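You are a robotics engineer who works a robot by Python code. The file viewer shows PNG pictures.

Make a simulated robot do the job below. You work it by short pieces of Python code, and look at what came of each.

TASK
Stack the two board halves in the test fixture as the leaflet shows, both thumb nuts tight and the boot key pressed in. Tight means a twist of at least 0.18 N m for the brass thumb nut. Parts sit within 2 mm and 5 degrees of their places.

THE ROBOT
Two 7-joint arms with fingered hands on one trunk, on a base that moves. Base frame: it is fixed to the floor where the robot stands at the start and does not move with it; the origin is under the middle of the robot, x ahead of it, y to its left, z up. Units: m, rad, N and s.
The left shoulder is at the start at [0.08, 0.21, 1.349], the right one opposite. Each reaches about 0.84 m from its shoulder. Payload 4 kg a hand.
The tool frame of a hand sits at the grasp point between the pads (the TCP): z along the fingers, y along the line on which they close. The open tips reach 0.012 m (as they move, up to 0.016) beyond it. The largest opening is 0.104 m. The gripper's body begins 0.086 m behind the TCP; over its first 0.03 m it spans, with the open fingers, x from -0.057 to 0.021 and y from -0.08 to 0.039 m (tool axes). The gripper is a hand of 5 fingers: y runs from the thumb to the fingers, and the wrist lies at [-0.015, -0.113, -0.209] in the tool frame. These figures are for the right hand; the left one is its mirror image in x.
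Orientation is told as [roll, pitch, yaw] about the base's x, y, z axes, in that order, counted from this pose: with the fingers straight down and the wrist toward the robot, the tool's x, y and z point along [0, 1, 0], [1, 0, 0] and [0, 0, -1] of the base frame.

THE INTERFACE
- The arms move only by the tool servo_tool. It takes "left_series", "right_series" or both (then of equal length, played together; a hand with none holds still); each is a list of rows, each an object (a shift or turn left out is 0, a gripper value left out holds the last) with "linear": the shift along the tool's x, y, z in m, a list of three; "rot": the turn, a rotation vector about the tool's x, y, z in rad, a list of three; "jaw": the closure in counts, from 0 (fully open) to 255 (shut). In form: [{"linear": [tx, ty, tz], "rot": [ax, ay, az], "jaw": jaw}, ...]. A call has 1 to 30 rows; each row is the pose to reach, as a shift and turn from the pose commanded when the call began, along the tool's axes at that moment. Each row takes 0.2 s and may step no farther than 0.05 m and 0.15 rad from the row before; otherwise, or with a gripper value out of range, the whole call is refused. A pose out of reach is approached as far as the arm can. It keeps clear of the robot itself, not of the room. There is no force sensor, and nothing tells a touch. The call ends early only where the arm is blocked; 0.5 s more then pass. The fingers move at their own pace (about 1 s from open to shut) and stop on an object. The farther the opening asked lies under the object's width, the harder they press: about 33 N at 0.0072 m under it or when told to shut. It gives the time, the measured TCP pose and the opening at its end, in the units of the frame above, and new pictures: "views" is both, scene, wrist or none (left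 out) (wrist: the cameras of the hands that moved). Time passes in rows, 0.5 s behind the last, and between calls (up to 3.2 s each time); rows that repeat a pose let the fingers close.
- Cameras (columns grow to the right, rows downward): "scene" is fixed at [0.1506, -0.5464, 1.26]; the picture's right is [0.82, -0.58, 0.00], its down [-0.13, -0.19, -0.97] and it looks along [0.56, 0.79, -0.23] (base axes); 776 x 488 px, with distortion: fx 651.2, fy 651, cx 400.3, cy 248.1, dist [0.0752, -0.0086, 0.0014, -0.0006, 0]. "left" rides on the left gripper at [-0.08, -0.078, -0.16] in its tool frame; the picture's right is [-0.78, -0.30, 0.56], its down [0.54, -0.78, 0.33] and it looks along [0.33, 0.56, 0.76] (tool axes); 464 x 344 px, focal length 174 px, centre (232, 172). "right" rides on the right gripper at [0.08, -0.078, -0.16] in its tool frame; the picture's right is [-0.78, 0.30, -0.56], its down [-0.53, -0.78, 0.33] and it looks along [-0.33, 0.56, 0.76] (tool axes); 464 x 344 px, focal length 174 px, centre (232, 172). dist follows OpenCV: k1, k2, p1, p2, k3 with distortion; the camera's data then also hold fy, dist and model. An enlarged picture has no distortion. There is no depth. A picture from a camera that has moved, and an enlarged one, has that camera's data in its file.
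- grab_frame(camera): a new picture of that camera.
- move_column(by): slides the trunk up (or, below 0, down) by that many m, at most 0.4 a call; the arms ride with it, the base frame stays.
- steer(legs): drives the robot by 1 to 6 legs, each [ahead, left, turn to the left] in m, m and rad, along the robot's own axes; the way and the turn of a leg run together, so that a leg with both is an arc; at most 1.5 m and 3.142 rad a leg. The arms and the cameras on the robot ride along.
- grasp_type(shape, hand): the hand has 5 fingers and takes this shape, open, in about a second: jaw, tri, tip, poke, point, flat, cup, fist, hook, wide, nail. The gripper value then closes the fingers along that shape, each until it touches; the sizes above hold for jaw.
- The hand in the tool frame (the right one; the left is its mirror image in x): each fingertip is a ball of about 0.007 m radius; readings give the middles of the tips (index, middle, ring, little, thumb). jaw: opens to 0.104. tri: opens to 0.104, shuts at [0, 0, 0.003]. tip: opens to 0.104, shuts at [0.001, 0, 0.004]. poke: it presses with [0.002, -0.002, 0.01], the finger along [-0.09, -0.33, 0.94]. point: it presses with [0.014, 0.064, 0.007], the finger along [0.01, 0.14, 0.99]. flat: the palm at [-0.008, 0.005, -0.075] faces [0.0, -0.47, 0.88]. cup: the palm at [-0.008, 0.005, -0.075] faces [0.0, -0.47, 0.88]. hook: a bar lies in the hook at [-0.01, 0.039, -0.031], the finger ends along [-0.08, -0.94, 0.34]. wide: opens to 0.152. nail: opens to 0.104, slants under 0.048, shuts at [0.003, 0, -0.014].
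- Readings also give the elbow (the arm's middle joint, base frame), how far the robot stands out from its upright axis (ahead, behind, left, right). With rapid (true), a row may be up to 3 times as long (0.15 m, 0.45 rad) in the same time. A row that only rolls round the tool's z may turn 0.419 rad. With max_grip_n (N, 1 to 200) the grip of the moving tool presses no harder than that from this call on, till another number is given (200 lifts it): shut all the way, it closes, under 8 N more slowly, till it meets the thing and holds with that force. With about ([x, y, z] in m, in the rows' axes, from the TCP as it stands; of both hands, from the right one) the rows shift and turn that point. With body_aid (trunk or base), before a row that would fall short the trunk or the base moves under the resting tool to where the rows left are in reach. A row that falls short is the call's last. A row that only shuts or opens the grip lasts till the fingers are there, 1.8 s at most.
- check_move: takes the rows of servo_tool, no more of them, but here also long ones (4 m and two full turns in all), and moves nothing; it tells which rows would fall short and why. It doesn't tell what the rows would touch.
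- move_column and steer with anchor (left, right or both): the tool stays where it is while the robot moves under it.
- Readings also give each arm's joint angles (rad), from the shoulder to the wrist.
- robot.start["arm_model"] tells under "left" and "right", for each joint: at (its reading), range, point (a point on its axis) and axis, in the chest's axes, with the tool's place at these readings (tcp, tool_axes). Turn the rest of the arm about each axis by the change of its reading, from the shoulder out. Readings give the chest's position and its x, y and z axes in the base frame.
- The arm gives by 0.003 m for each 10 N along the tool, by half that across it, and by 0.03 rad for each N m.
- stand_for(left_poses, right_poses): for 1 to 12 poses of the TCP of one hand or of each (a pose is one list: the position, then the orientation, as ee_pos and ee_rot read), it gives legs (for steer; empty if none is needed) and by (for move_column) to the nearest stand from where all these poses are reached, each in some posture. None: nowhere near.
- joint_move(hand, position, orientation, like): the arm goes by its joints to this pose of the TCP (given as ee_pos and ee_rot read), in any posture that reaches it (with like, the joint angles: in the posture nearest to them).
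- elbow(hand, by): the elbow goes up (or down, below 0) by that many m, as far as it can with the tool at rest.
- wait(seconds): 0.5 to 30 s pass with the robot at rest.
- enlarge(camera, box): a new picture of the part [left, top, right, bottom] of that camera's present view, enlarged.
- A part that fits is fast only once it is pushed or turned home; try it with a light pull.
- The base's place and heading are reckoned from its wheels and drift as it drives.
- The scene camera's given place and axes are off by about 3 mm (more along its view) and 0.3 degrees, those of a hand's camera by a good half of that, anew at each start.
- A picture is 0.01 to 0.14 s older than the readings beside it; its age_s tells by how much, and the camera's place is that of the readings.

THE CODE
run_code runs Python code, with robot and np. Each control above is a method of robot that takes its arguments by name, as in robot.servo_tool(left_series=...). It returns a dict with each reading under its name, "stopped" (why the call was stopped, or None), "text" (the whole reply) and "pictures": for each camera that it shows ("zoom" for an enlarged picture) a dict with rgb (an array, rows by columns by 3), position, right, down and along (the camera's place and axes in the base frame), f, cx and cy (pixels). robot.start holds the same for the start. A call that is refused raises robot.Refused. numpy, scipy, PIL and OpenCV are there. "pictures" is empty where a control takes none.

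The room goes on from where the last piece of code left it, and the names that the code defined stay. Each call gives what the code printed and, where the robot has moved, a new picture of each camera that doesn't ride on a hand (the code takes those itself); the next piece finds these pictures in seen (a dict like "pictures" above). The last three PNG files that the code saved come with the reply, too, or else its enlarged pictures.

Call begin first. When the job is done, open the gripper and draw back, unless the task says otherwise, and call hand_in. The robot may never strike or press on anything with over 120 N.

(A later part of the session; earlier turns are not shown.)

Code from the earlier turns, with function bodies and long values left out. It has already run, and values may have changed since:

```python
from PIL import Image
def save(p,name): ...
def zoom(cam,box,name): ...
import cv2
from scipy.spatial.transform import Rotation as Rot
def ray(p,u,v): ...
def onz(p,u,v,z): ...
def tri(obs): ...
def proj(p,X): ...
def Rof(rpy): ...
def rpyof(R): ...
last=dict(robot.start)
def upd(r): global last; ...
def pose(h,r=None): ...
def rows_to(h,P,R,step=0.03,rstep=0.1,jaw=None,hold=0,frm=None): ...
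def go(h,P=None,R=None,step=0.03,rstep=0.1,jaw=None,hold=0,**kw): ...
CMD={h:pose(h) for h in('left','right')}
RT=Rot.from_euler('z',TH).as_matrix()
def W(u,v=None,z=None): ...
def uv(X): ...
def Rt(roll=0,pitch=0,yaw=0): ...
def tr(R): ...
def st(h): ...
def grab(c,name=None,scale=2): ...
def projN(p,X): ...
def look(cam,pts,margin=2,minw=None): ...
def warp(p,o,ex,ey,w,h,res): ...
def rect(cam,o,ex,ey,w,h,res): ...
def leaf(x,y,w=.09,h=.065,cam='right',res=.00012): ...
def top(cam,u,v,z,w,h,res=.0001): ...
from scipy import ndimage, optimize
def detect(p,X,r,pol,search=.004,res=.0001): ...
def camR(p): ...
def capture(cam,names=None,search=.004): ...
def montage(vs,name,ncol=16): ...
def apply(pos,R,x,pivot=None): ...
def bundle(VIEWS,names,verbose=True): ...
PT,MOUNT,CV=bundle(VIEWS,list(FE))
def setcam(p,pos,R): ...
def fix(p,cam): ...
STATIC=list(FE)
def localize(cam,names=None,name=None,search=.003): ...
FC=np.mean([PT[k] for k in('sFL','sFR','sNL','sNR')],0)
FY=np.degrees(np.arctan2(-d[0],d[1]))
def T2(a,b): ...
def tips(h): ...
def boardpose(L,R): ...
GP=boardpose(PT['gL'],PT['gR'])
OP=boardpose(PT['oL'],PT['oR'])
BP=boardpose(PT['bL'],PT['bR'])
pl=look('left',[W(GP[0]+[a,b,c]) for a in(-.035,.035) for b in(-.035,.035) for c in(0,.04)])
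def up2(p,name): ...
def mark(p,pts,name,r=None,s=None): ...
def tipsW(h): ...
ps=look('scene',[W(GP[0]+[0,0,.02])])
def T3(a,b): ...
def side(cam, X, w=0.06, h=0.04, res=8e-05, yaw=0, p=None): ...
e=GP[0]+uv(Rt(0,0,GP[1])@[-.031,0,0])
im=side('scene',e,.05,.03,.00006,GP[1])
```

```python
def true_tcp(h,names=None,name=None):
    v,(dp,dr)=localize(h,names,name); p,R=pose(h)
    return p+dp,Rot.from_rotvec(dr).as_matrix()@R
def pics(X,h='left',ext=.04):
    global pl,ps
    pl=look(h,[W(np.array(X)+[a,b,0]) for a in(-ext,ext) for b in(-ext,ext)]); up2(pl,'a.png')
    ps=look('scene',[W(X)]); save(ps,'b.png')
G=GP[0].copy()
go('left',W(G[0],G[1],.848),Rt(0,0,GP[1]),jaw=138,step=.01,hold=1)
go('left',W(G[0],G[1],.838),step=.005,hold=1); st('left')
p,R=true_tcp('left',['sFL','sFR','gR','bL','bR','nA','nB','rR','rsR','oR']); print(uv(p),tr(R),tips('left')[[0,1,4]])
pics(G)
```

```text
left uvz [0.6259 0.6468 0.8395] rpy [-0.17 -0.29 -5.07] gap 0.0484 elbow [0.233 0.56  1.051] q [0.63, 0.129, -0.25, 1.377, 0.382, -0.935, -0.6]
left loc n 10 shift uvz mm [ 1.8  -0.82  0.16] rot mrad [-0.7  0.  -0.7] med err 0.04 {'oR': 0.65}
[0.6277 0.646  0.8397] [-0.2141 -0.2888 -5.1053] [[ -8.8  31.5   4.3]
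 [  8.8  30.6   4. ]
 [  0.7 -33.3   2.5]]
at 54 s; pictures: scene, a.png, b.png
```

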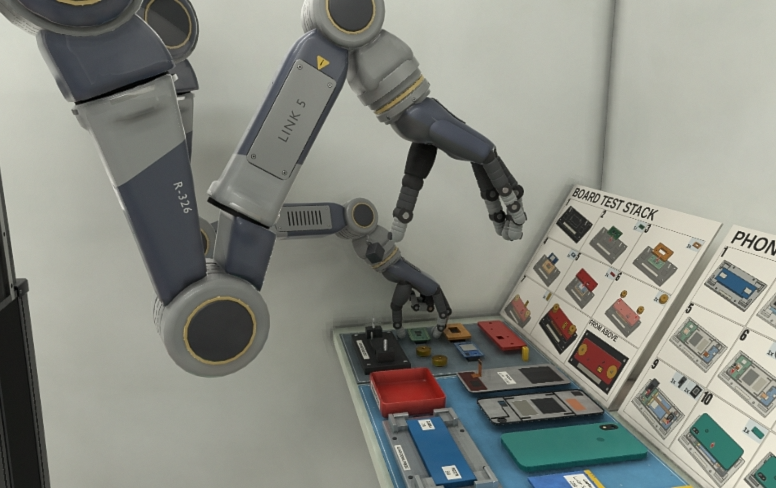

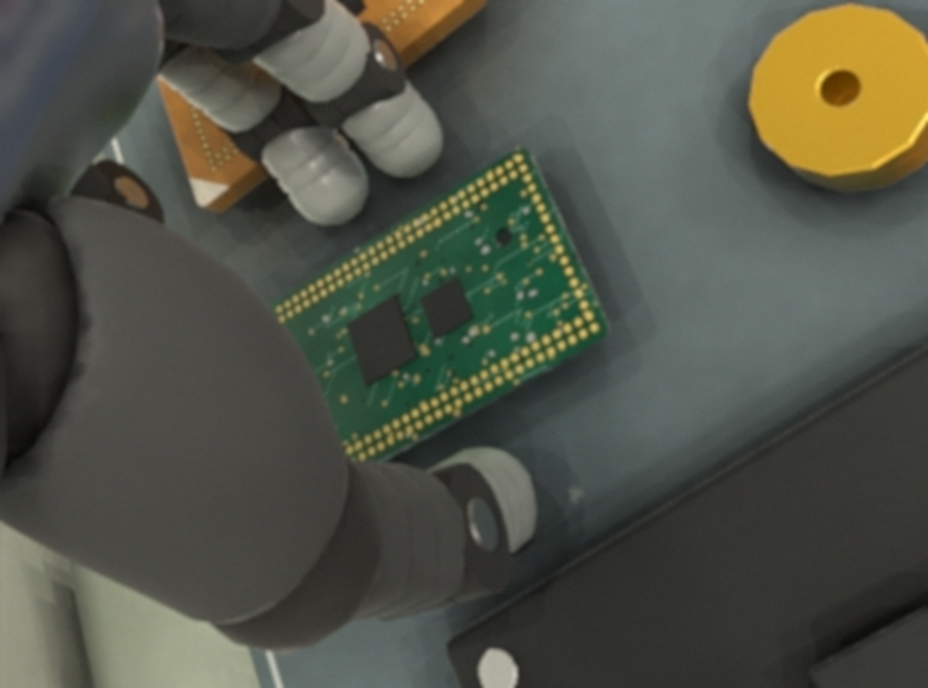

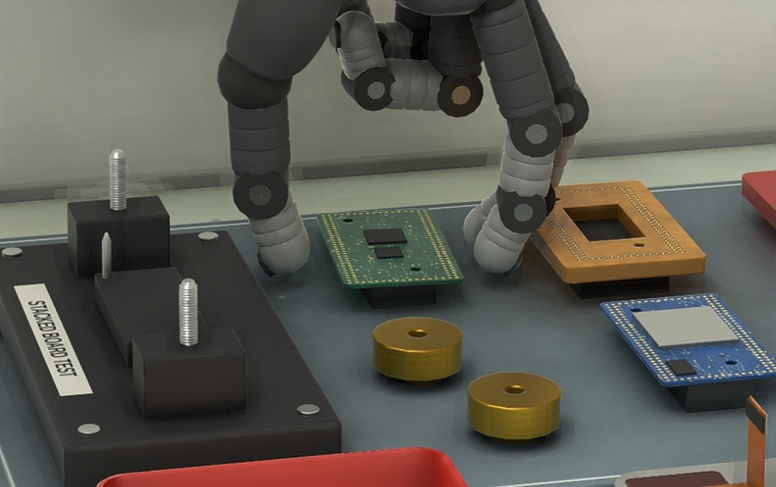

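```python
print('thumb',T3((485,497),(284.5,249)),'index',T3((403,138),(497,250)),'middle',T3((329,186),(488,227)))
print([uv(x)*1000 for x in tipsW('left')[[4,0,1]]])
p,R=pose('left')
Image.fromarray(side('scene',[G[0],G[1],.835],.1,.04,.0001,GP[1])).save('a.png')
v=capture('scene',['oL','oR','gL','gR']); montage([v],'b.png')
```

```text
thumb (array([593.89, 647.37, 834.48]), [0.33, 0.33]) index (array([656.37, 633.32, 833.92]), [0.1, 0.1]) middle (array([658.01, 650.37, 834.73]), [0.25, 0.25])
[array([592.8314, 650.4062, 836.8314]), array([656.5466, 635.2138, 835.384 ]), array([657.2035, 652.8255, 835.6267])]
at 54 s; pictures: a.png, b.png
```

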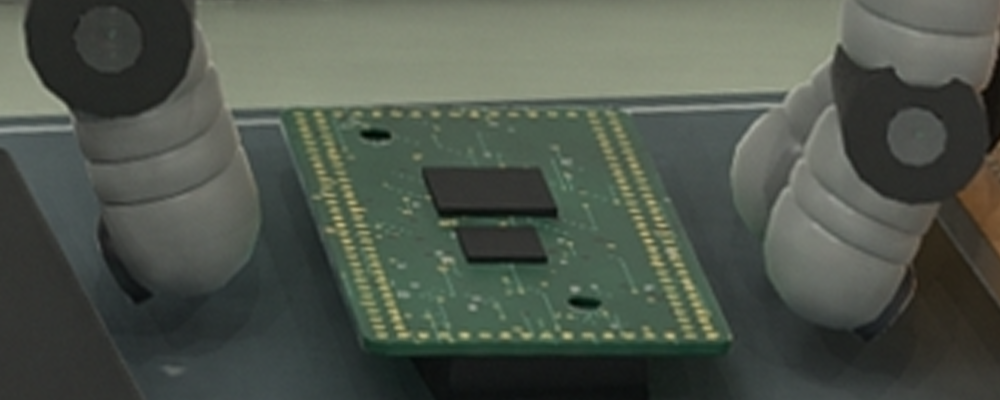

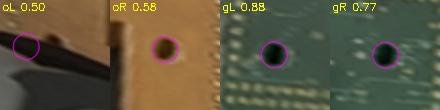

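```python
go('left',jaw=152,hold=2)
go('left',CMD['left'][0]+[0,0,-.002],hold=2); st('left'); print(tips('left')[[0,1,4]])
go('left',jaw=255,hold=0,max_grip_n=6); st('left'); 
upd(robot.wait(seconds=1)); st('left'); print(tips('left')[[0,1,4]])
pics(G)
```

```text
left uvz [0.6261 0.6456 0.8376] rpy [-0.17 -0.29 -5.07] gap 0.0402 elbow [0.232 0.561 1.05 ] q [0.628, 0.129, -0.25, 1.368, 0.386, -0.927, -0.602]
[[ -9.6  27.9   4.6]
 [  8.3  27.8   3.9]
 [  0.2 -29.2   2.6]]
left uvz [0.6261 0.6456 0.8373] rpy [-0.17 -0.29 -5.07] gap 0.0312 elbow [0.232 0.561 1.05 ] q [0.628, 0.129, -0.25, 1.368, 0.384, -0.927, -0.602]
left uvz [0.6261 0.6456 0.8373] rpy [-0.17 -0.29 -5.07] gap 0.0311 elbow [0.232 0.561 1.05 ] q [0.628, 0.131, -0.25, 1.368, 0.384, -0.927, -0.602]
[[ -8.2  22.7   5.2]
 [  7.6  24.3   4.5]
 [  0.2 -24.6   2.8]]
at 58 s; pictures: scene, a.png, b.png
```

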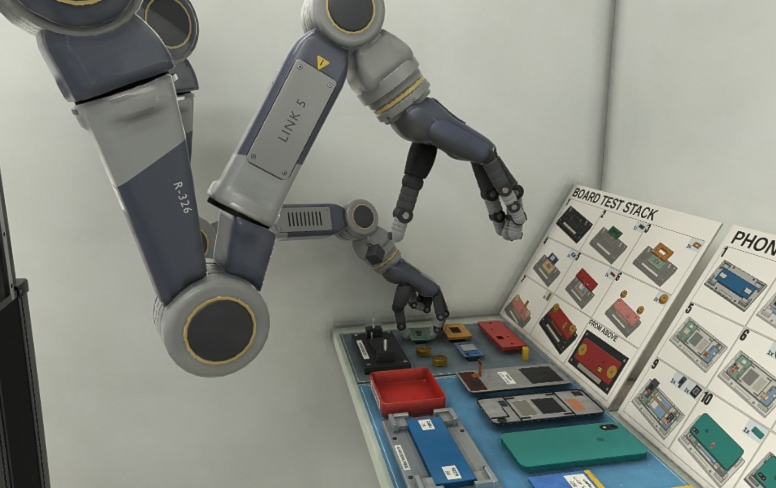

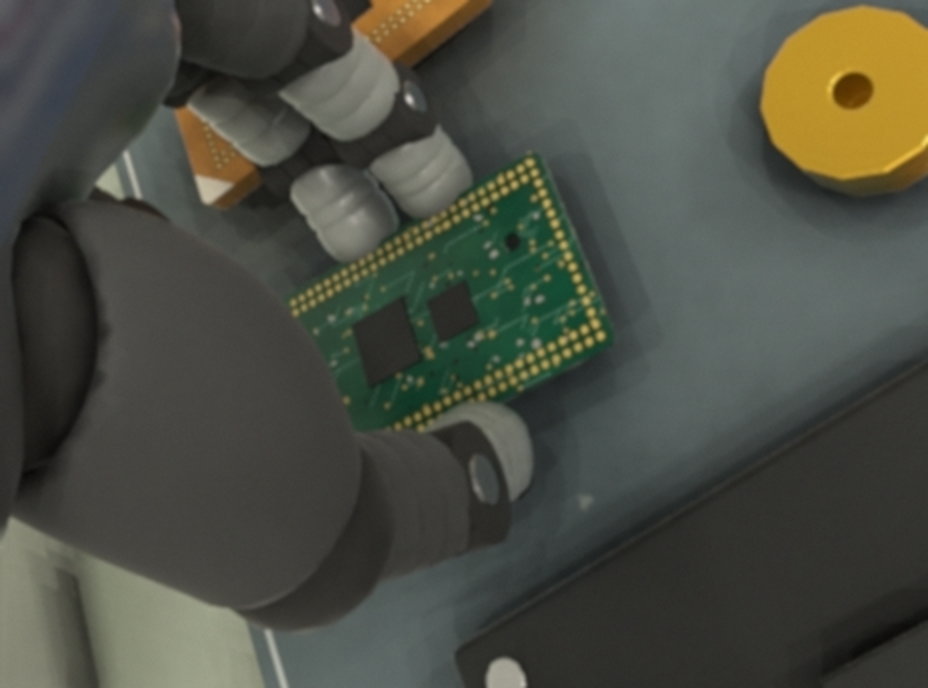

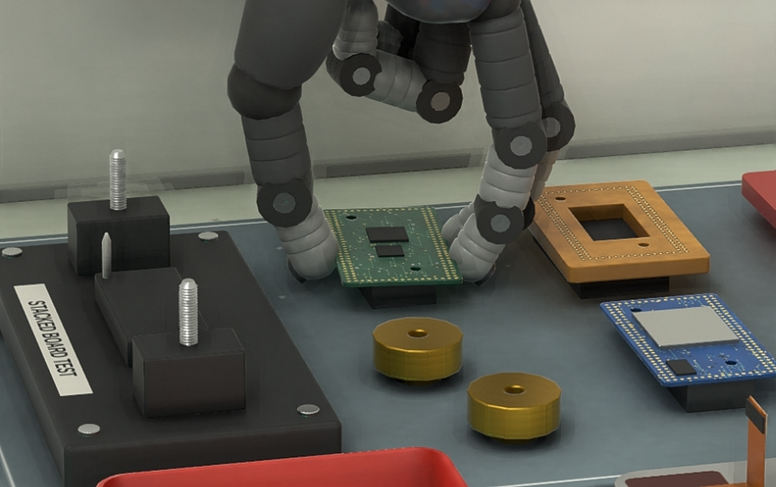

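```python
for k in('gL','gR','oL','oR'):
    if k in STATIC: STATIC.remove(k)
go('left',CMD['left'][0]+[0,0,.016],step=.004); 
go('left',W(G[0],G[1],.895),step=.008); st('left')
go('left',W(FC[0],FC[1],.895),Rt(0,0,FY),step=.015); st('left')
pics([FC[0],FC[1],.875])
```

```text
left uvz [0.6242 0.6451 0.8957] rpy [-0.17 -0.29 -5.07] gap 0.0306 elbow [0.236 0.562 1.047] q [0.621, 0.143, -0.241, 1.55, 0.344, -1.11, -0.522]
left uvz [0.5411 0.584  0.8964] rpy [ 0.11 -0.17  0.03] gap 0.0306 elbow [0.143 0.503 1.06 ] q [0.585, -0.223, -0.26, 1.873, 0.173, -1.045, -0.387]
at 63 s; pictures: scene, a.png, b.png
```

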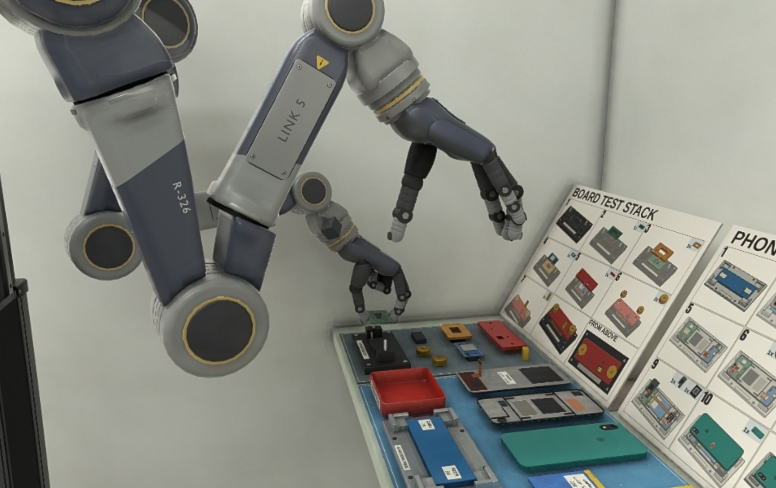

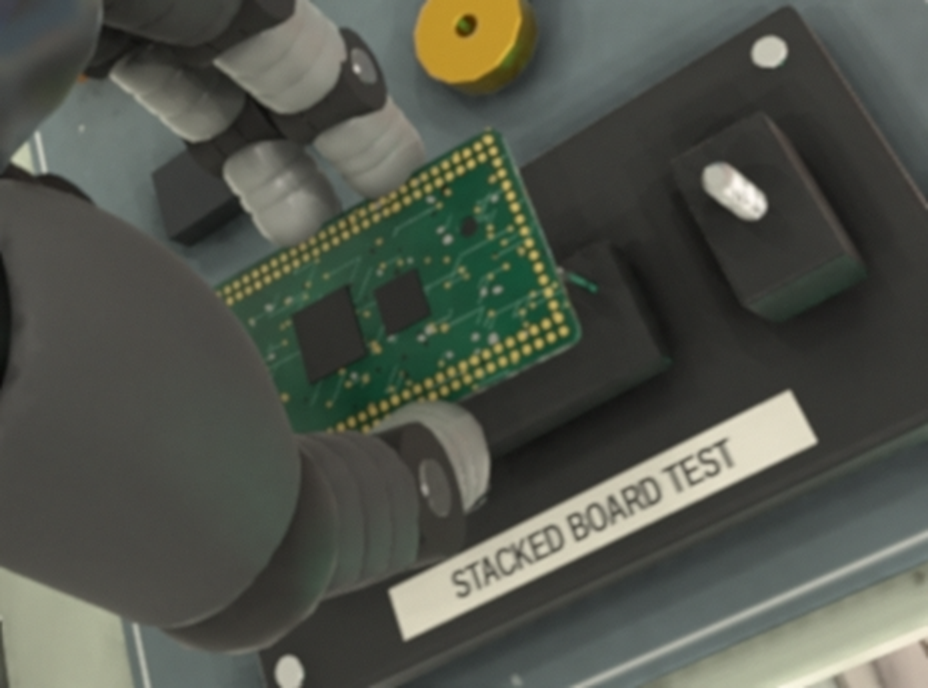

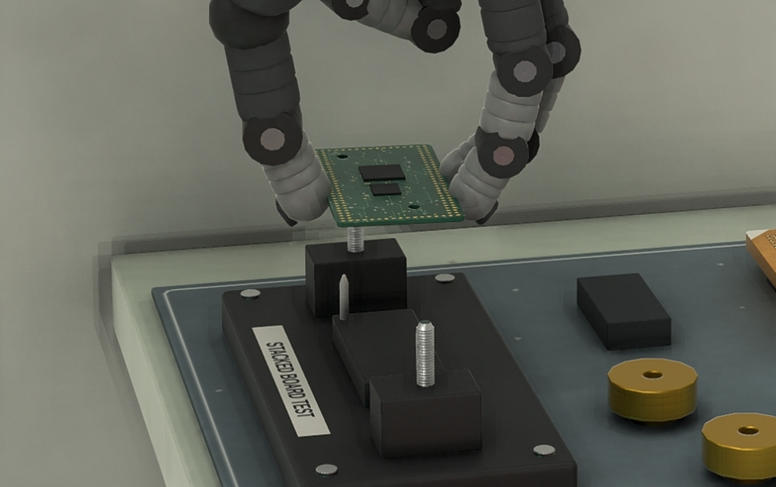

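```python
def Rtab(rpy): return Rot.from_euler('xyz',np.radians(rpy)).as_matrix()
HL=np.array([-.009,.023,0]);HR=np.array([.005,-.021,0])
BOARD=dict(main=[('L',HL,.0015,-1,('scene','right')),('R',HR,.0015,-1,('scene','left','right'))],
  fine=[('p',np.array([a,b,0])/1000,.0007,1,('left',)) for a,b in[(16,-29),(-16,-29),(0,-29),(16,-21),(-16,-21),(16,15),(16,5)]])
def partpose(model,c0,rpy0,P,name='c.png',search=.004,verbose=True):
    c=np.array(c0,float);rpy=np.array(rpy0,float)
    for it,(fs,sr) in enumerate([(model['main'],search),(model['main']+model.get('fine',[]),.0012),(model['main']+model.get('fine',[]),.0009)]):
        ob=[];tiles=[]
        for nm,x,r,pol,cams in fs:
            for cam,p in P.items():
                if cam not in cams: continue
                X=c+Rtab(rpy)@x; px=projN(p,W(X))
                if not(8<px[0]<p['rgb'].shape[1]-8 and 8<px[1]<p['rgb'].shape[0]-8): continue
                Y,s,t=detect(p,X,r,pol,min(sr,.0009) if nm=='p' else sr,res=.0001 if r>.001 else .00005); cv2.putText(t,'%s %s %.2f'%(nm,cam[0],s),(2,10),0,.35,(255,255,0)); tiles.append(t)
                if s>(.15 if nm=='p' else .3):
                    o=uv(p['position']); d=Y-o; ob.append((x,o,d/np.linalg.norm(d),nm+cam[0]))
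        def err(z):
            Rm=Rtab(z[3:]); return np.array([np.cross(z[:3]/1000+Rm@x-o,d)*1000 for x,o,d,_ in ob])
        z0=np.r_[c*1000,rpy]; zp=np.r_[np.array(c0)*1000,rpy0]
        s=optimize.least_squares(lambda z:np.r_[err(z).ravel()/.07,(z-zp)/[5,5,5,5,3,5]],z0,loss='soft_l1')
        c=s.x[:3]/1000;rpy=s.x[3:]
    e=np.linalg.norm(err(s.x),axis=1)
    if name: Image.fromarray(np.hstack(tiles)).save(name)
    if verbose: print('part c',(c*1000).round(2),'rpy',rpy.round(2),'res',[(o[3],round(float(a),2)) for o,a in zip(ob,e)])
    return c,rpy
RF=Rtab([0,0,FY]); F0=np.array([FC[0],FC[1],0])
DL=F0+RF@HL+[0,0,.8585];DR=F0+RF@HR+[0,0,.8585]
SL=F0+RF@[0,.054,0]+[0,0,.872];SR=F0+RF@[0,-.054,0]+[0,0,.872]
LN=['sFR','sNL','sNR','nA','nB','bL','bR','rR','rsR']
def measure(model,c0,rpy0,ext=.035,names=None,tg=None,search=.004):
    global pl,ps,TT
    TT=true_tcp('left',names or LN)
    pl=look('left',[W(np.array(c0)+[a,b,0]) for a in(-.025,.025) for b in(-ext,.025)]); ps=look('scene',[W(c0)])
    c,rpy=partpose(model,c0,rpy0,{'left':pl,'scene':ps},search=search)
    up2(pl,'a.png');save(ps,'b.png')
    for (nm,x,*_),D in zip(model['main'],tg or(DL,DR)): print(nm,'hole-target mm',((c+Rtab(rpy)@x-D)*1000).round(2))
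    print('tcp true',(uv(TT[0])*1000).round(2),tr(TT[1]).round(2),'cmd',(uv(CMD['left'][0])*1000).round(2),tr(CMD['left'][1]).round(2))
    return c,rpy
X,e=tri([(pl,469/2,227/2),(ps,414,207)]);print(uv(X),e)
c,rpy=measure(BOARD,uv(X)-HR,[0,0,0])
```

```text
[0.5441 0.565  0.8935] [0.66, 0.66]
left loc n 9 shift uvz mm [ 1.38  0.55 -0.04] rot mrad [-0.1 -0.1 -1. ] med err 0.04 {}
part c [539.72 586.65 893.76] rpy [-0.38  2.18 -0.53] res [('Rl', 0.24), ('Rs', 0.41), ('pl', 0.35), ('pl', 0.4), ('pl', 0.11), ('pl', 0.53), ('pl', 0.32), ('pl', 0.19), ('pl', 0.43)]
L hole-target mm [-1.6  -0.57 35.45]
R hole-target mm [-1.87 -0.65 35.21]
tcp true [542.51 584.51 896.36] [ 0.11 -0.18 -0.02] cmd [541.46 587.28 895.  ] [ 0.    0.   -0.17]
at 63 s; pictures: c.png, a.png, b.png
```

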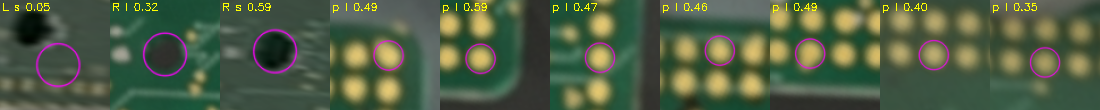

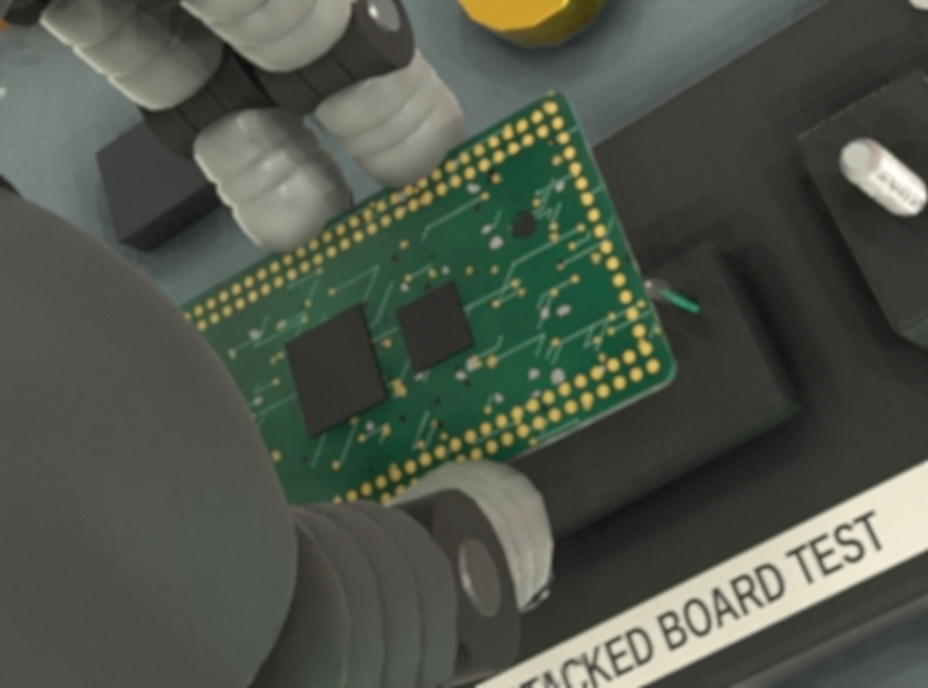

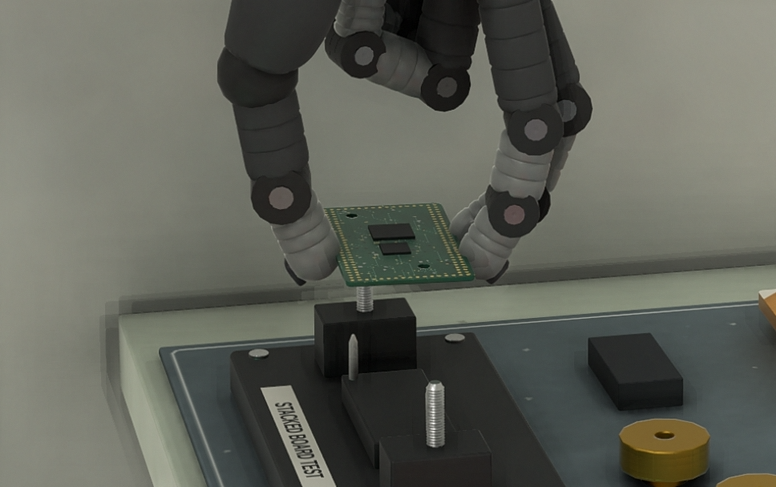

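```python
def seed(obs,z0):
    def err(z):
        Rm=Rtab(z[3:]); out=[]
        for p,px,x in obs:
            s=2 if p['rgb'].shape[1]<500 else 1
            o,d=ray(p,px[0]/s,px[1]/s); out.append(np.cross(W(z[:3]/1000+Rm@np.array(x))-o,d)*1000)
        return np.array(out)
    s=optimize.least_squares(lambda z:np.r_[err(z).ravel(),z[3:]/100],z0); print(s.x.round(2),np.linalg.norm(err(s.x),axis=1).round(2))
    return s.x[:3]/1000,s.x[3:]
c,rpy=seed([(ps,(351,215.5),HL),(ps,(424,265.5),HR),(pl,(525,225),HR),(pl,(551,106),[.016,-.029,0]),(pl,(654,366),[-.016,-.029,0])],np.r_[c*1000,0,0,0])
c,rpy=partpose(BOARD,c,rpy,{'left':pl,'scene':ps},search=.002)
```

```text
[540.57 586.53 894.34   1.04   0.02  -2.18] [0.04 0.17 0.21 0.09 0.09]
part c [540.63 586.68 894.12] rpy [ 0.92  0.88 -2.3 ] res [('Ls', 0.1), ('Rl', 0.13), ('Rs', 0.14), ('pl', 0.11), ('pl', 0.02), ('pl', 0.02), ('pl', 0.02), ('pl', 0.07), ('pl', 0.04), ('pl', 0.04)]
at 63 s; pictures: c.png
```

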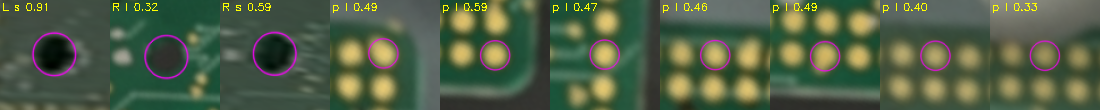

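```python
def shift(c,rpy,ct,rt,h='left',step=.008,hold=1,gain=1,**kw):
    dR=RT@Rtab(rt)@Rtab(rpy).T@RT.T
    P,R=CMD[h]
    return go(h,W(ct)+dR@(P-W(c)),dR@R,step=step,rstep=.05,hold=hold,**kw)
ct=F0+[0,0,.8635]; rt=[0,0,FY]
shift(c,rpy,ct,rt)
c,rpy=measure(BOARD,ct,rt)
```

```text
left loc n 9 shift uvz mm [ 1.1   1.01 -0.13] rot mrad [ 0.7 -0.5 -0.3] med err 0.03 {}
part c [541.32 587.77 861.98] rpy [ 0.09  0.37 -0.36] res [('Ls', 0.06), ('Rl', 0.11), ('Rs', 0.11), ('pl', 0.13), ('pl', 0.02), ('pl', 0.04), ('pl', 0.03), ('pl', 0.08), ('pl', 0.05), ('pl', 0.04)]
L hole-target mm [-0.06  0.53  3.57]
R hole-target mm [-0.21  0.48  3.41]
tcp true [542.45 588.09 865.07] [-0.71 -0.89  1.96] cmd [542.25 587.92 864.38] [-0.95 -0.85  1.97]
at 64 s; pictures: scene, c.png, a.png, b.png
```

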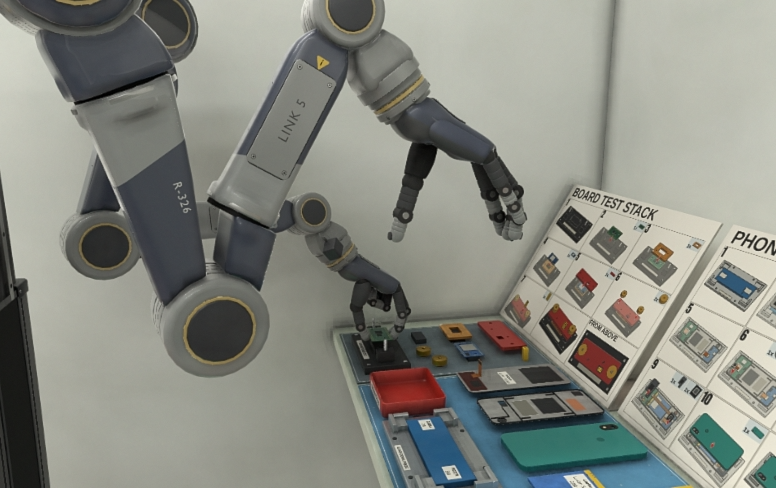

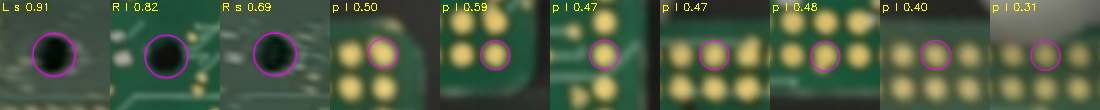

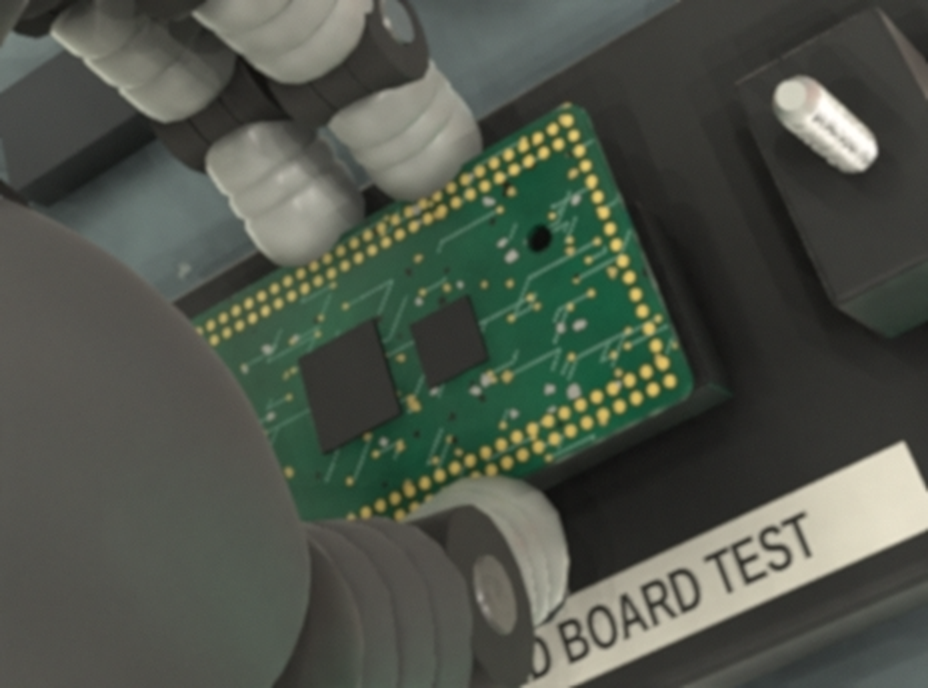

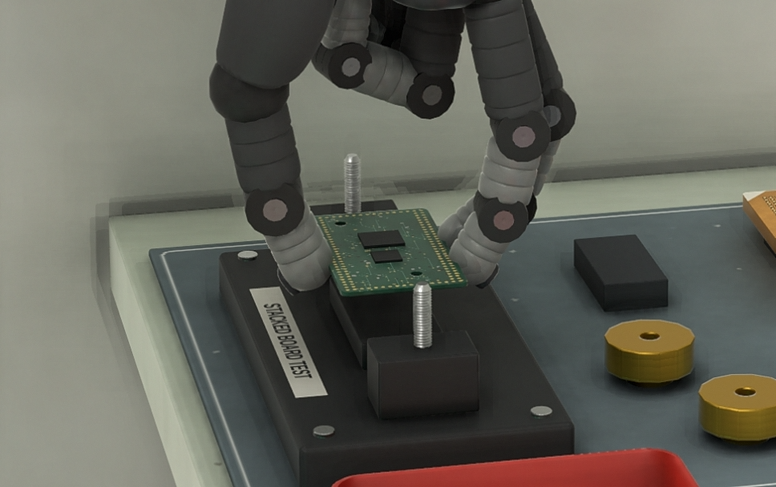

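```python
ct=F0+[0,0,.856]
shift(c,rpy,ct,rt,step=.001)
c,rpy=measure(BOARD,ct,rt,search=.002)
```

```text
left loc n 9 shift uvz mm [0.26 0.85 0.  ] rot mrad [ 0.4  0.  -1.4] med err 0.03 {}
part c [541.92 587.39 856.48] rpy [ 1.56 -0.26 -0.28] res [('Ls', 0.52), ('pl', 0.13), ('pl', 0.04), ('pl', 0.03), ('pl', 0.01), ('pl', 0.09), ('pl', 0.05), ('pl', 0.07)]
L hole-target mm [ 0.51  0.12 -1.44]
R hole-target mm [ 0.42  0.11 -2.57]
tcp true [541.67 586.76 860.  ] [-0.89 -1.2   1.84] cmd [542.37 587.43 858.41] [-1.06 -1.21  2.17]
at 65 s; pictures: scene, c.png, a.png, b.png
```

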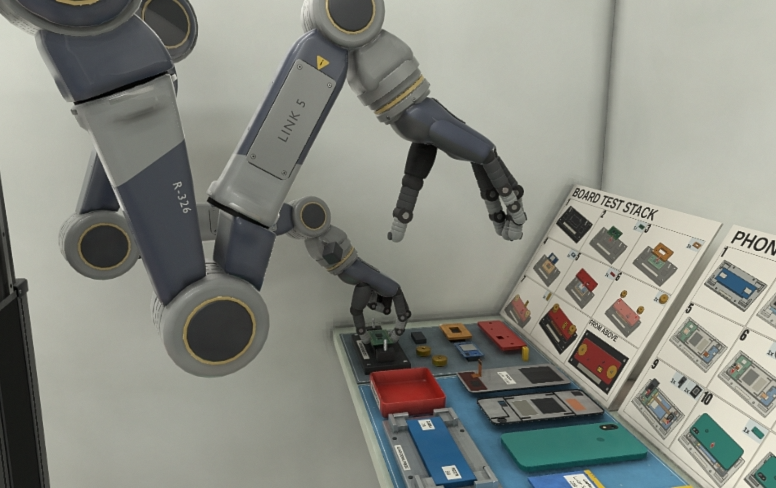

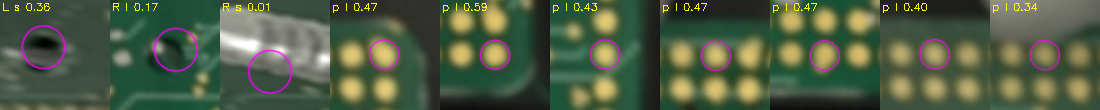

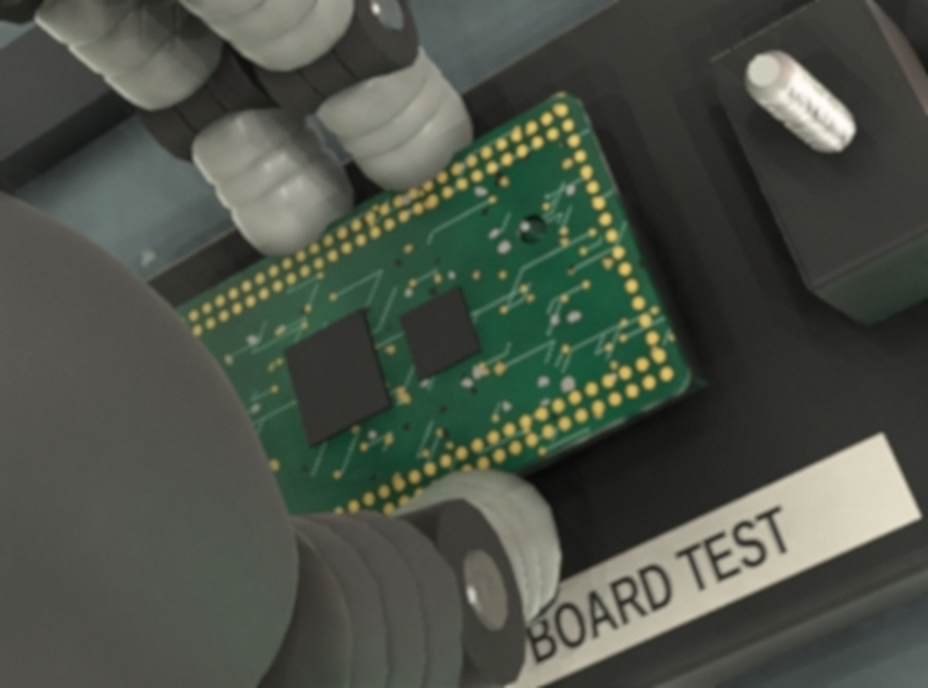

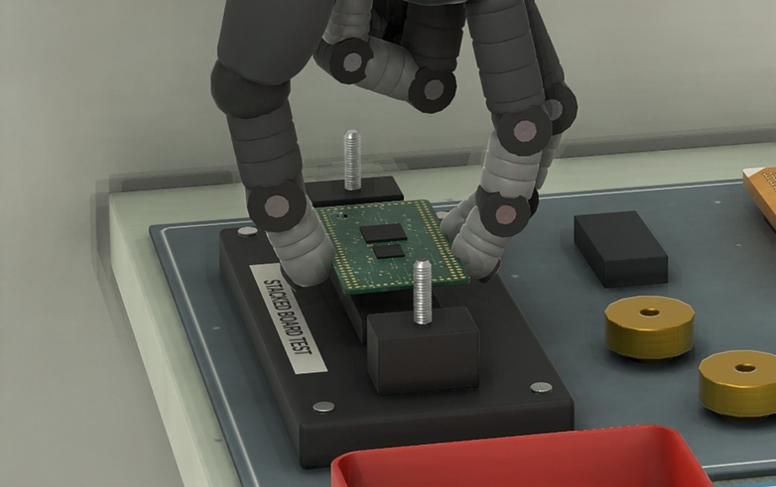

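```python
go('left',CMD['left'][0]+[0,0,-.005],step=.001,hold=1); st('left')
go('left',CMD['left'][0]+[0,0,-.0045],step=.001,hold=1); st('left')
c,rpy=measure(BOARD,F0+[0,0,.8472],rt,search=.001)
```

```text
left uvz [0.5424 0.5866 0.8538] rpy [-0.92 -1.2   1.92] gap 0.0294 elbow [0.141 0.497 1.061] q [0.585, -0.244, -0.243, 1.737, 0.206, -0.874, -0.41]
left uvz [0.5416 0.5848 0.8499] rpy [-0.92 -1.2   1.92] gap 0.0242 elbow [0.141 0.497 1.061] q [0.585, -0.246, -0.243, 1.724, 0.208, -0.86, -0.414]
left loc n 9 shift uvz mm [1.52 0.83 0.23] rot mrad [ 1.2 -1.1 -0.5] med err 0.03 {}
part c [542.04 587.   847.33] rpy [-0.07  0.01  0.2 ] res [('pl', 0.0)]
L hole-target mm [  0.43  -0.33 -11.19]
R hole-target mm [  0.71  -0.24 -11.15]
tcp true [543.17 585.65 850.13] [-0.85 -1.27  1.89] cmd [542.37 587.43 848.91] [-1.06 -1.21  2.17]
at 68 s; pictures: scene, c.png, a.png, b.png
```

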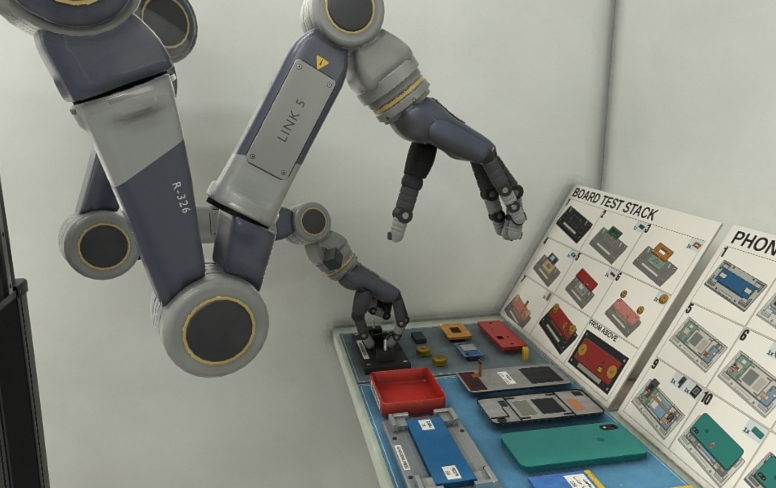

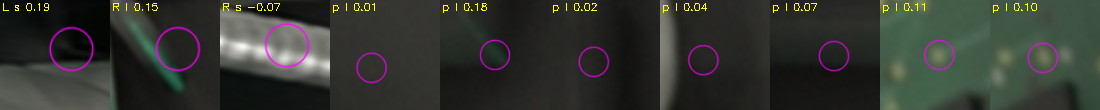

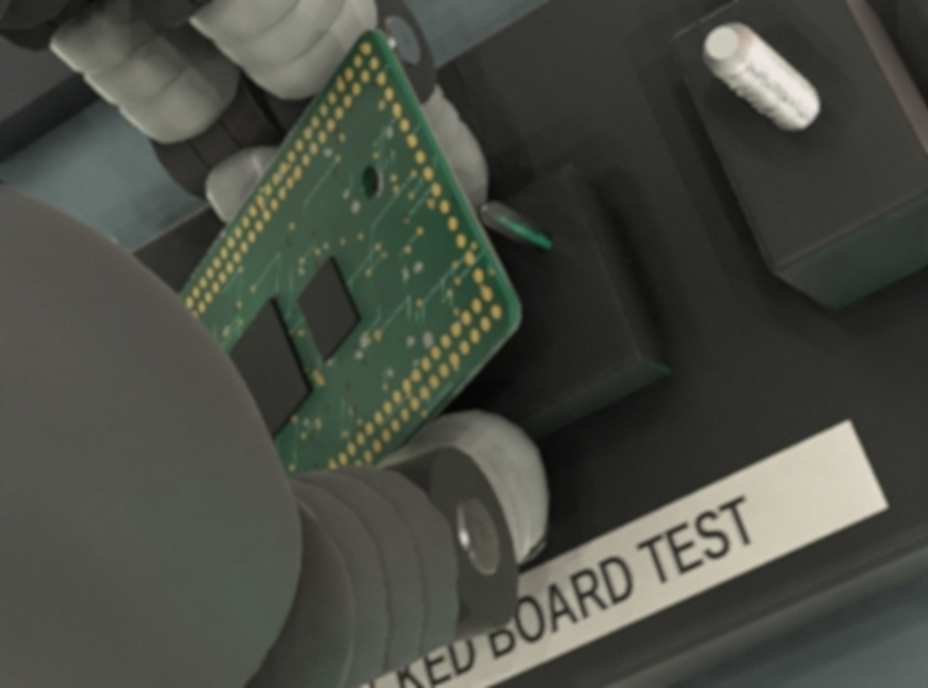

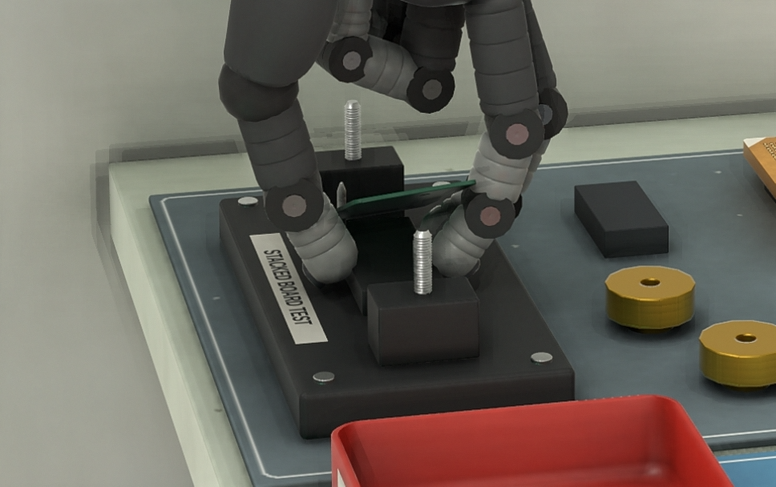

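```python
ps2=robot.enlarge(camera='scene',box=[352,320,416,360])['pictures']['zoom']; ps2=fix(ps2,'scene'); save(ps2,'a.png')
c,rpy=seed([(pl,(373,182),HR),(pl,(366,48),[.016,-.029,0]),(pl,(497,311),[-.016,-.029,0]),(ps,(474,181),[.0175,-.0305,0]),(ps,(344,203),[-.0175,-.0305,0])],np.r_[541,590,860,-20,-10,0])
for x,D in((HL,DL),(HR,DR)): print((c+Rtab(rpy)@x-D)*1000)
print([ (uv(x)*1000).round(1) for x in tipsW('left')[[4,0,1]]])
```

```text
[543.17 591.5  861.28 -21.26  -4.38   3.93] [0.27 0.9  1.13 0.78 2.1 ]
[ 0.8602  2.0077 -6.224 ]
[ 2.5151  6.0143 10.7531]
[array([523.5, 583.6, 846.5]), array([557.6, 576.7, 847.5]), array([558. , 593.2, 846.1])]
at 68 s; pictures: a.png
```

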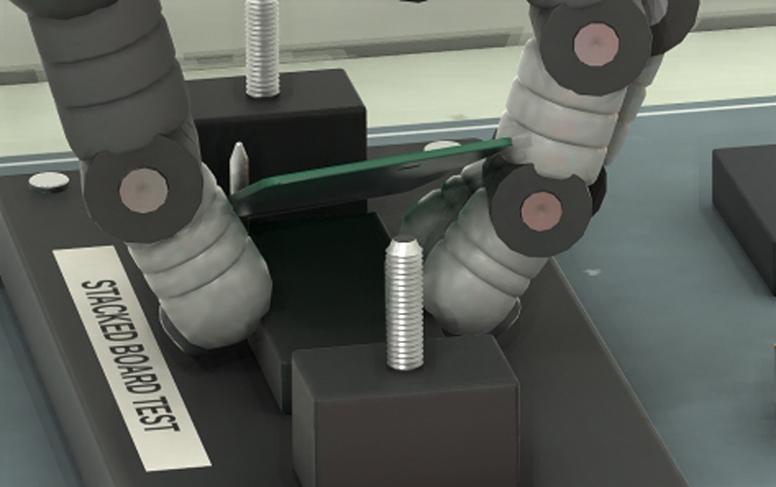

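```python
c,rpy=seed([(pl,(373,182),HR),(pl,(366,48),[.016,-.029,0]),(pl,(497,311),[-.016,-.029,0]),(ps2,(510,139),[.0175,-.0305,0]),(ps2,(264,178),[-.0175,-.0305,0]),(ps2,(410,167),HR+[0,0,-.0012])],np.r_[541,590,860,-20,-10,0])
for x,D in((HL,DL),(HR,DR)): print((c+Rtab(rpy)@x-D)*1000)
d=Rtab(rpy)@(HR-HL); print('azimuth of L->R',np.degrees(np.arctan2(d[0],-d[1])),'wanted',np.degrees(np.arctan2((DR-DL)[0],-(DR-DL)[1])))
print(Rtab(rpy)[:,2])
```

```text
[543.18 590.94 858.97 -25.66  -2.74   5.74] [0.08 0.32 0.18 0.23 0.42 0.2 ]
[ 0.1137  0.4103 -9.9074]
[3.2158 6.2963 9.7938]
azimuth of L->R 23.978777851792433 wanted 17.479407813527676
[-0.0862  0.4266  0.9003]
at 68 s; pictures: none, as the robot has not moved
```

```python
def zz(name='b.png',box=[352,320,416,360]):
    p=fix(robot.enlarge(camera='scene',box=box)['pictures']['zoom'],'scene'); save(p,name); return p
def both(X=None,names=None):
    global pl,ps,TT
    X=F0+[0,0,.855] if X is None else np.array(X)
    TT=true_tcp('left',names or LN)
    pl=look('left',[W(X+[a,b,0]) for a in(-.025,.025) for b in(-.035,.025)]); up2(pl,'a.png'); ps=zz()
    print('tcp true',(uv(TT[0])*1000).round(2),tr(TT[1]).round(2),'cmd',(uv(CMD['left'][0])*1000).round(2),'gap',last['left_finger_gap'])
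go('left',CMD['left'][0]+W(-.0015,0,0),jaw=180,hold=3)
both()
```

```text
left loc n 9 shift uvz mm [1.05 0.6  0.19] rot mrad [0.7 0.4 0.1] med err 0.03 {}
tcp true [542.22 587.61 849.39] [-0.82 -1.18  1.93] cmd [540.87 587.43 848.91] gap 0.0298
at 69 s; pictures: scene, a.png, b.png
```

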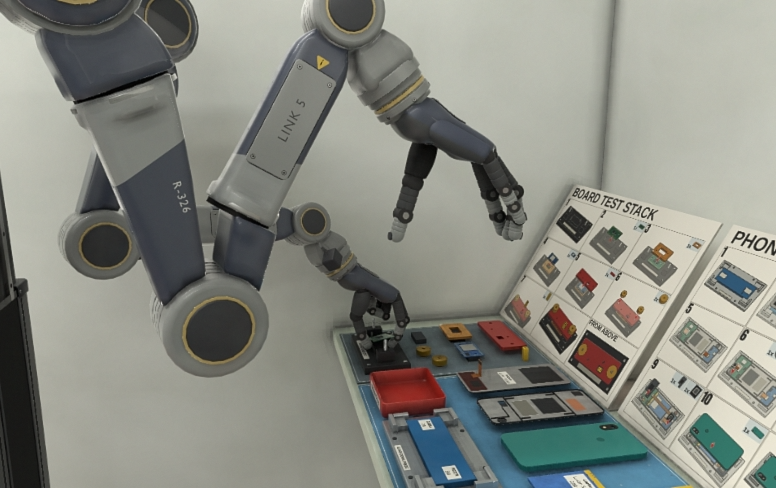

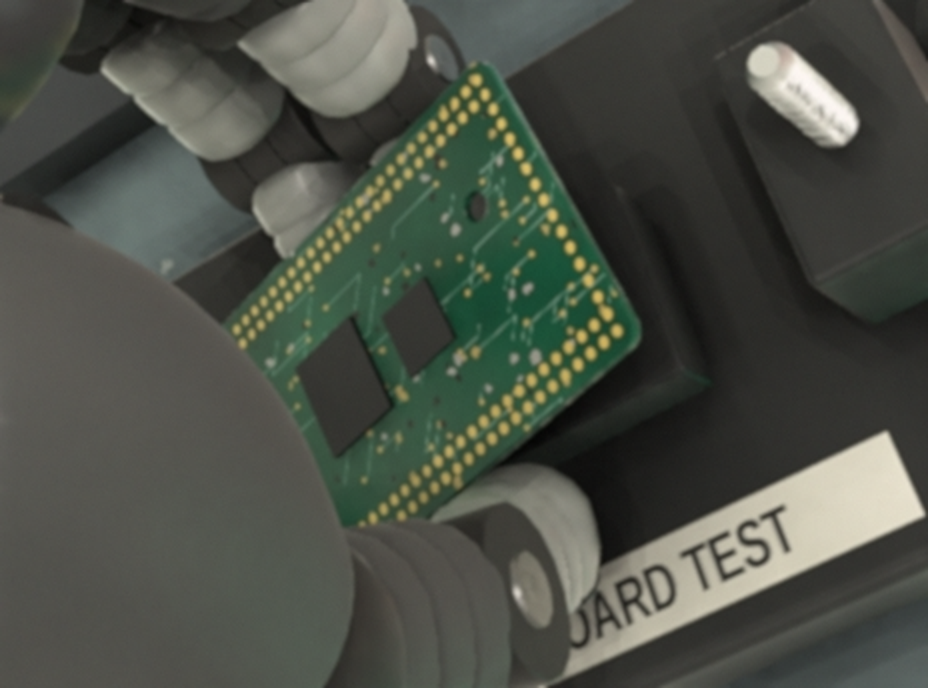

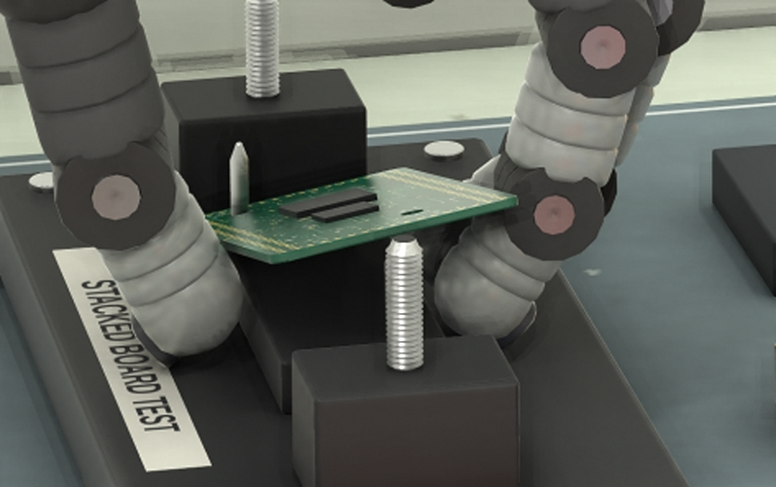

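```python
def rep(c,rpy):
    for x,D in((HL,DL),(HR,DR)): print(((c+Rtab(rpy)@x-D)*1000).round(2))
c,rpy=seed([(pl,(477,207),HR),(pl,(476,77),[.016,-.029,0]),(pl,(617,331),[-.016,-.029,0]),(ps,(517,197),[.0175,-.0305,0]),(ps,(272,257),[-.0175,-.0305,0]),(ps,(412,212),HR),(ps,(239,212),HL)],np.r_[541,590,860,-15,-10,0]); rep(c,rpy)
```

```text
[542.85 589.13 855.09 -15.65  -7.05   6.07] [0.68 0.19 0.46 0.67 0.19 0.48 0.02]
[ -0.14  -0.01 -10.67]
[2.84 3.21 2.83]
at 69 s; pictures: none, as the robot has not moved
```

```python
go('left',CMD['left'][0]+W(-.002,0,0),jaw=171,hold=3)
both()
```

```text
left loc n 9 shift uvz mm [-0.51  0.19  0.25] rot mrad [ 0.4 -0.6 -0.5] med err 0.03 {}
tcp true [537.8  587.31 849.45] [-0.84 -1.24  1.83] cmd [538.87 587.43 848.91] gap 0.0336
at 70 s; pictures: scene, a.png, b.png
```

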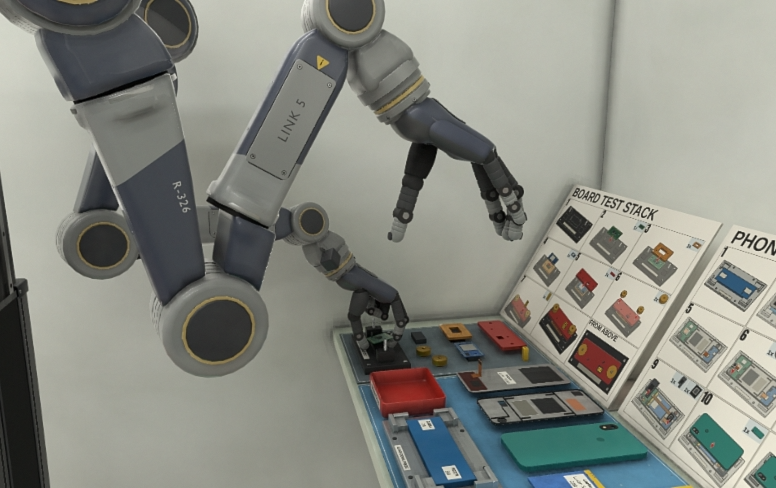

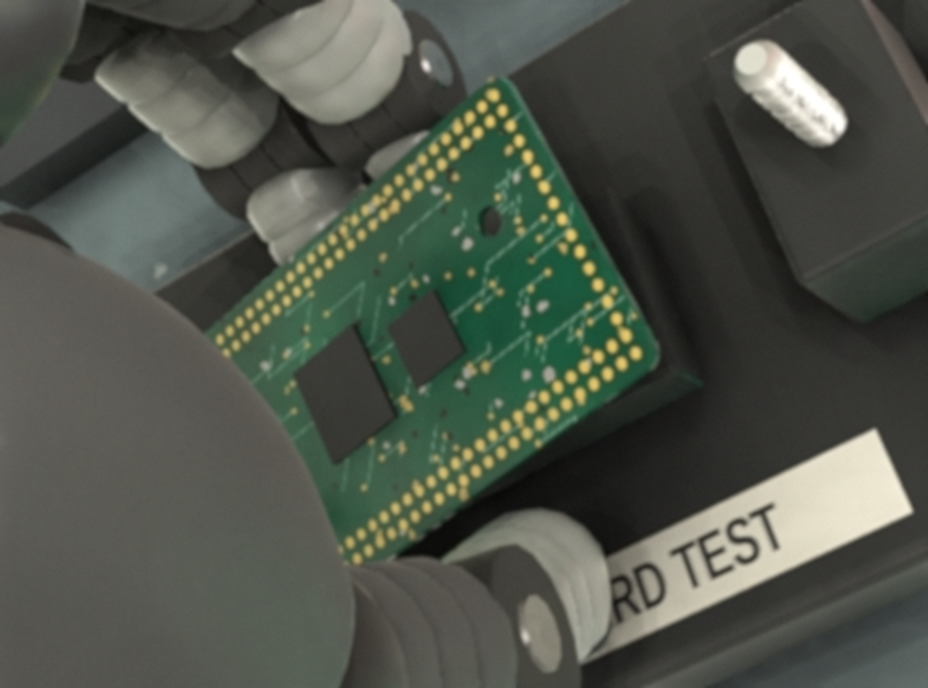

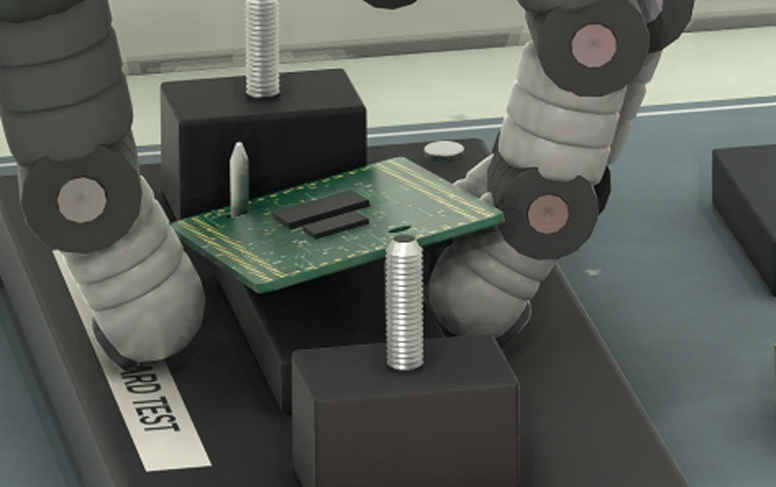

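```python
c,rpy=seed([(pl,(490,221),HR),(pl,(493,95),[.016,-.029,0]),(pl,(636,353),[-.016,-.029,0]),(ps,(502,211),[.0175,-.0305,0]),(ps,(258,286),[-.0175,-.0305,0]),(ps,(400,229),HR),(ps,(239,214),HL),(ps,(403,157),[.0175,.0305,0]),(ps,(173,225),[-.0175,.0305,0])],np.r_[541,590,860,-15,-10,0]); rep(c,rpy)
```

```text
[542.15 588.93 854.   -12.98 -10.85   4.46] [0.07 0.14 0.08 0.24 0.32 0.07 0.18 0.17 0.05]
[  0.04   0.36 -11.27]
[1.35 2.58 1.07]
at 70 s; pictures: none, as the robot has not moved
```

```python
go('left',CMD['left'][0]+W(.002,0,0),jaw=155,hold=3)
go('left',jaw=135,hold=3)
go('left',CMD['left'][0]+W(0,0,.008),step=.004,hold=1)
both()
```

```text
left loc n 9 shift uvz mm [ 0.88  0.42 -0.48] rot mrad [-0.3 -0.2  0.6] med err 0.03 {}
tcp true [541.71 586.41 857.32] [-0.94 -1.33  2.01] cmd [540.87 587.43 856.91] gap 0.0479
at 74 s; pictures: scene, a.png, b.png
```

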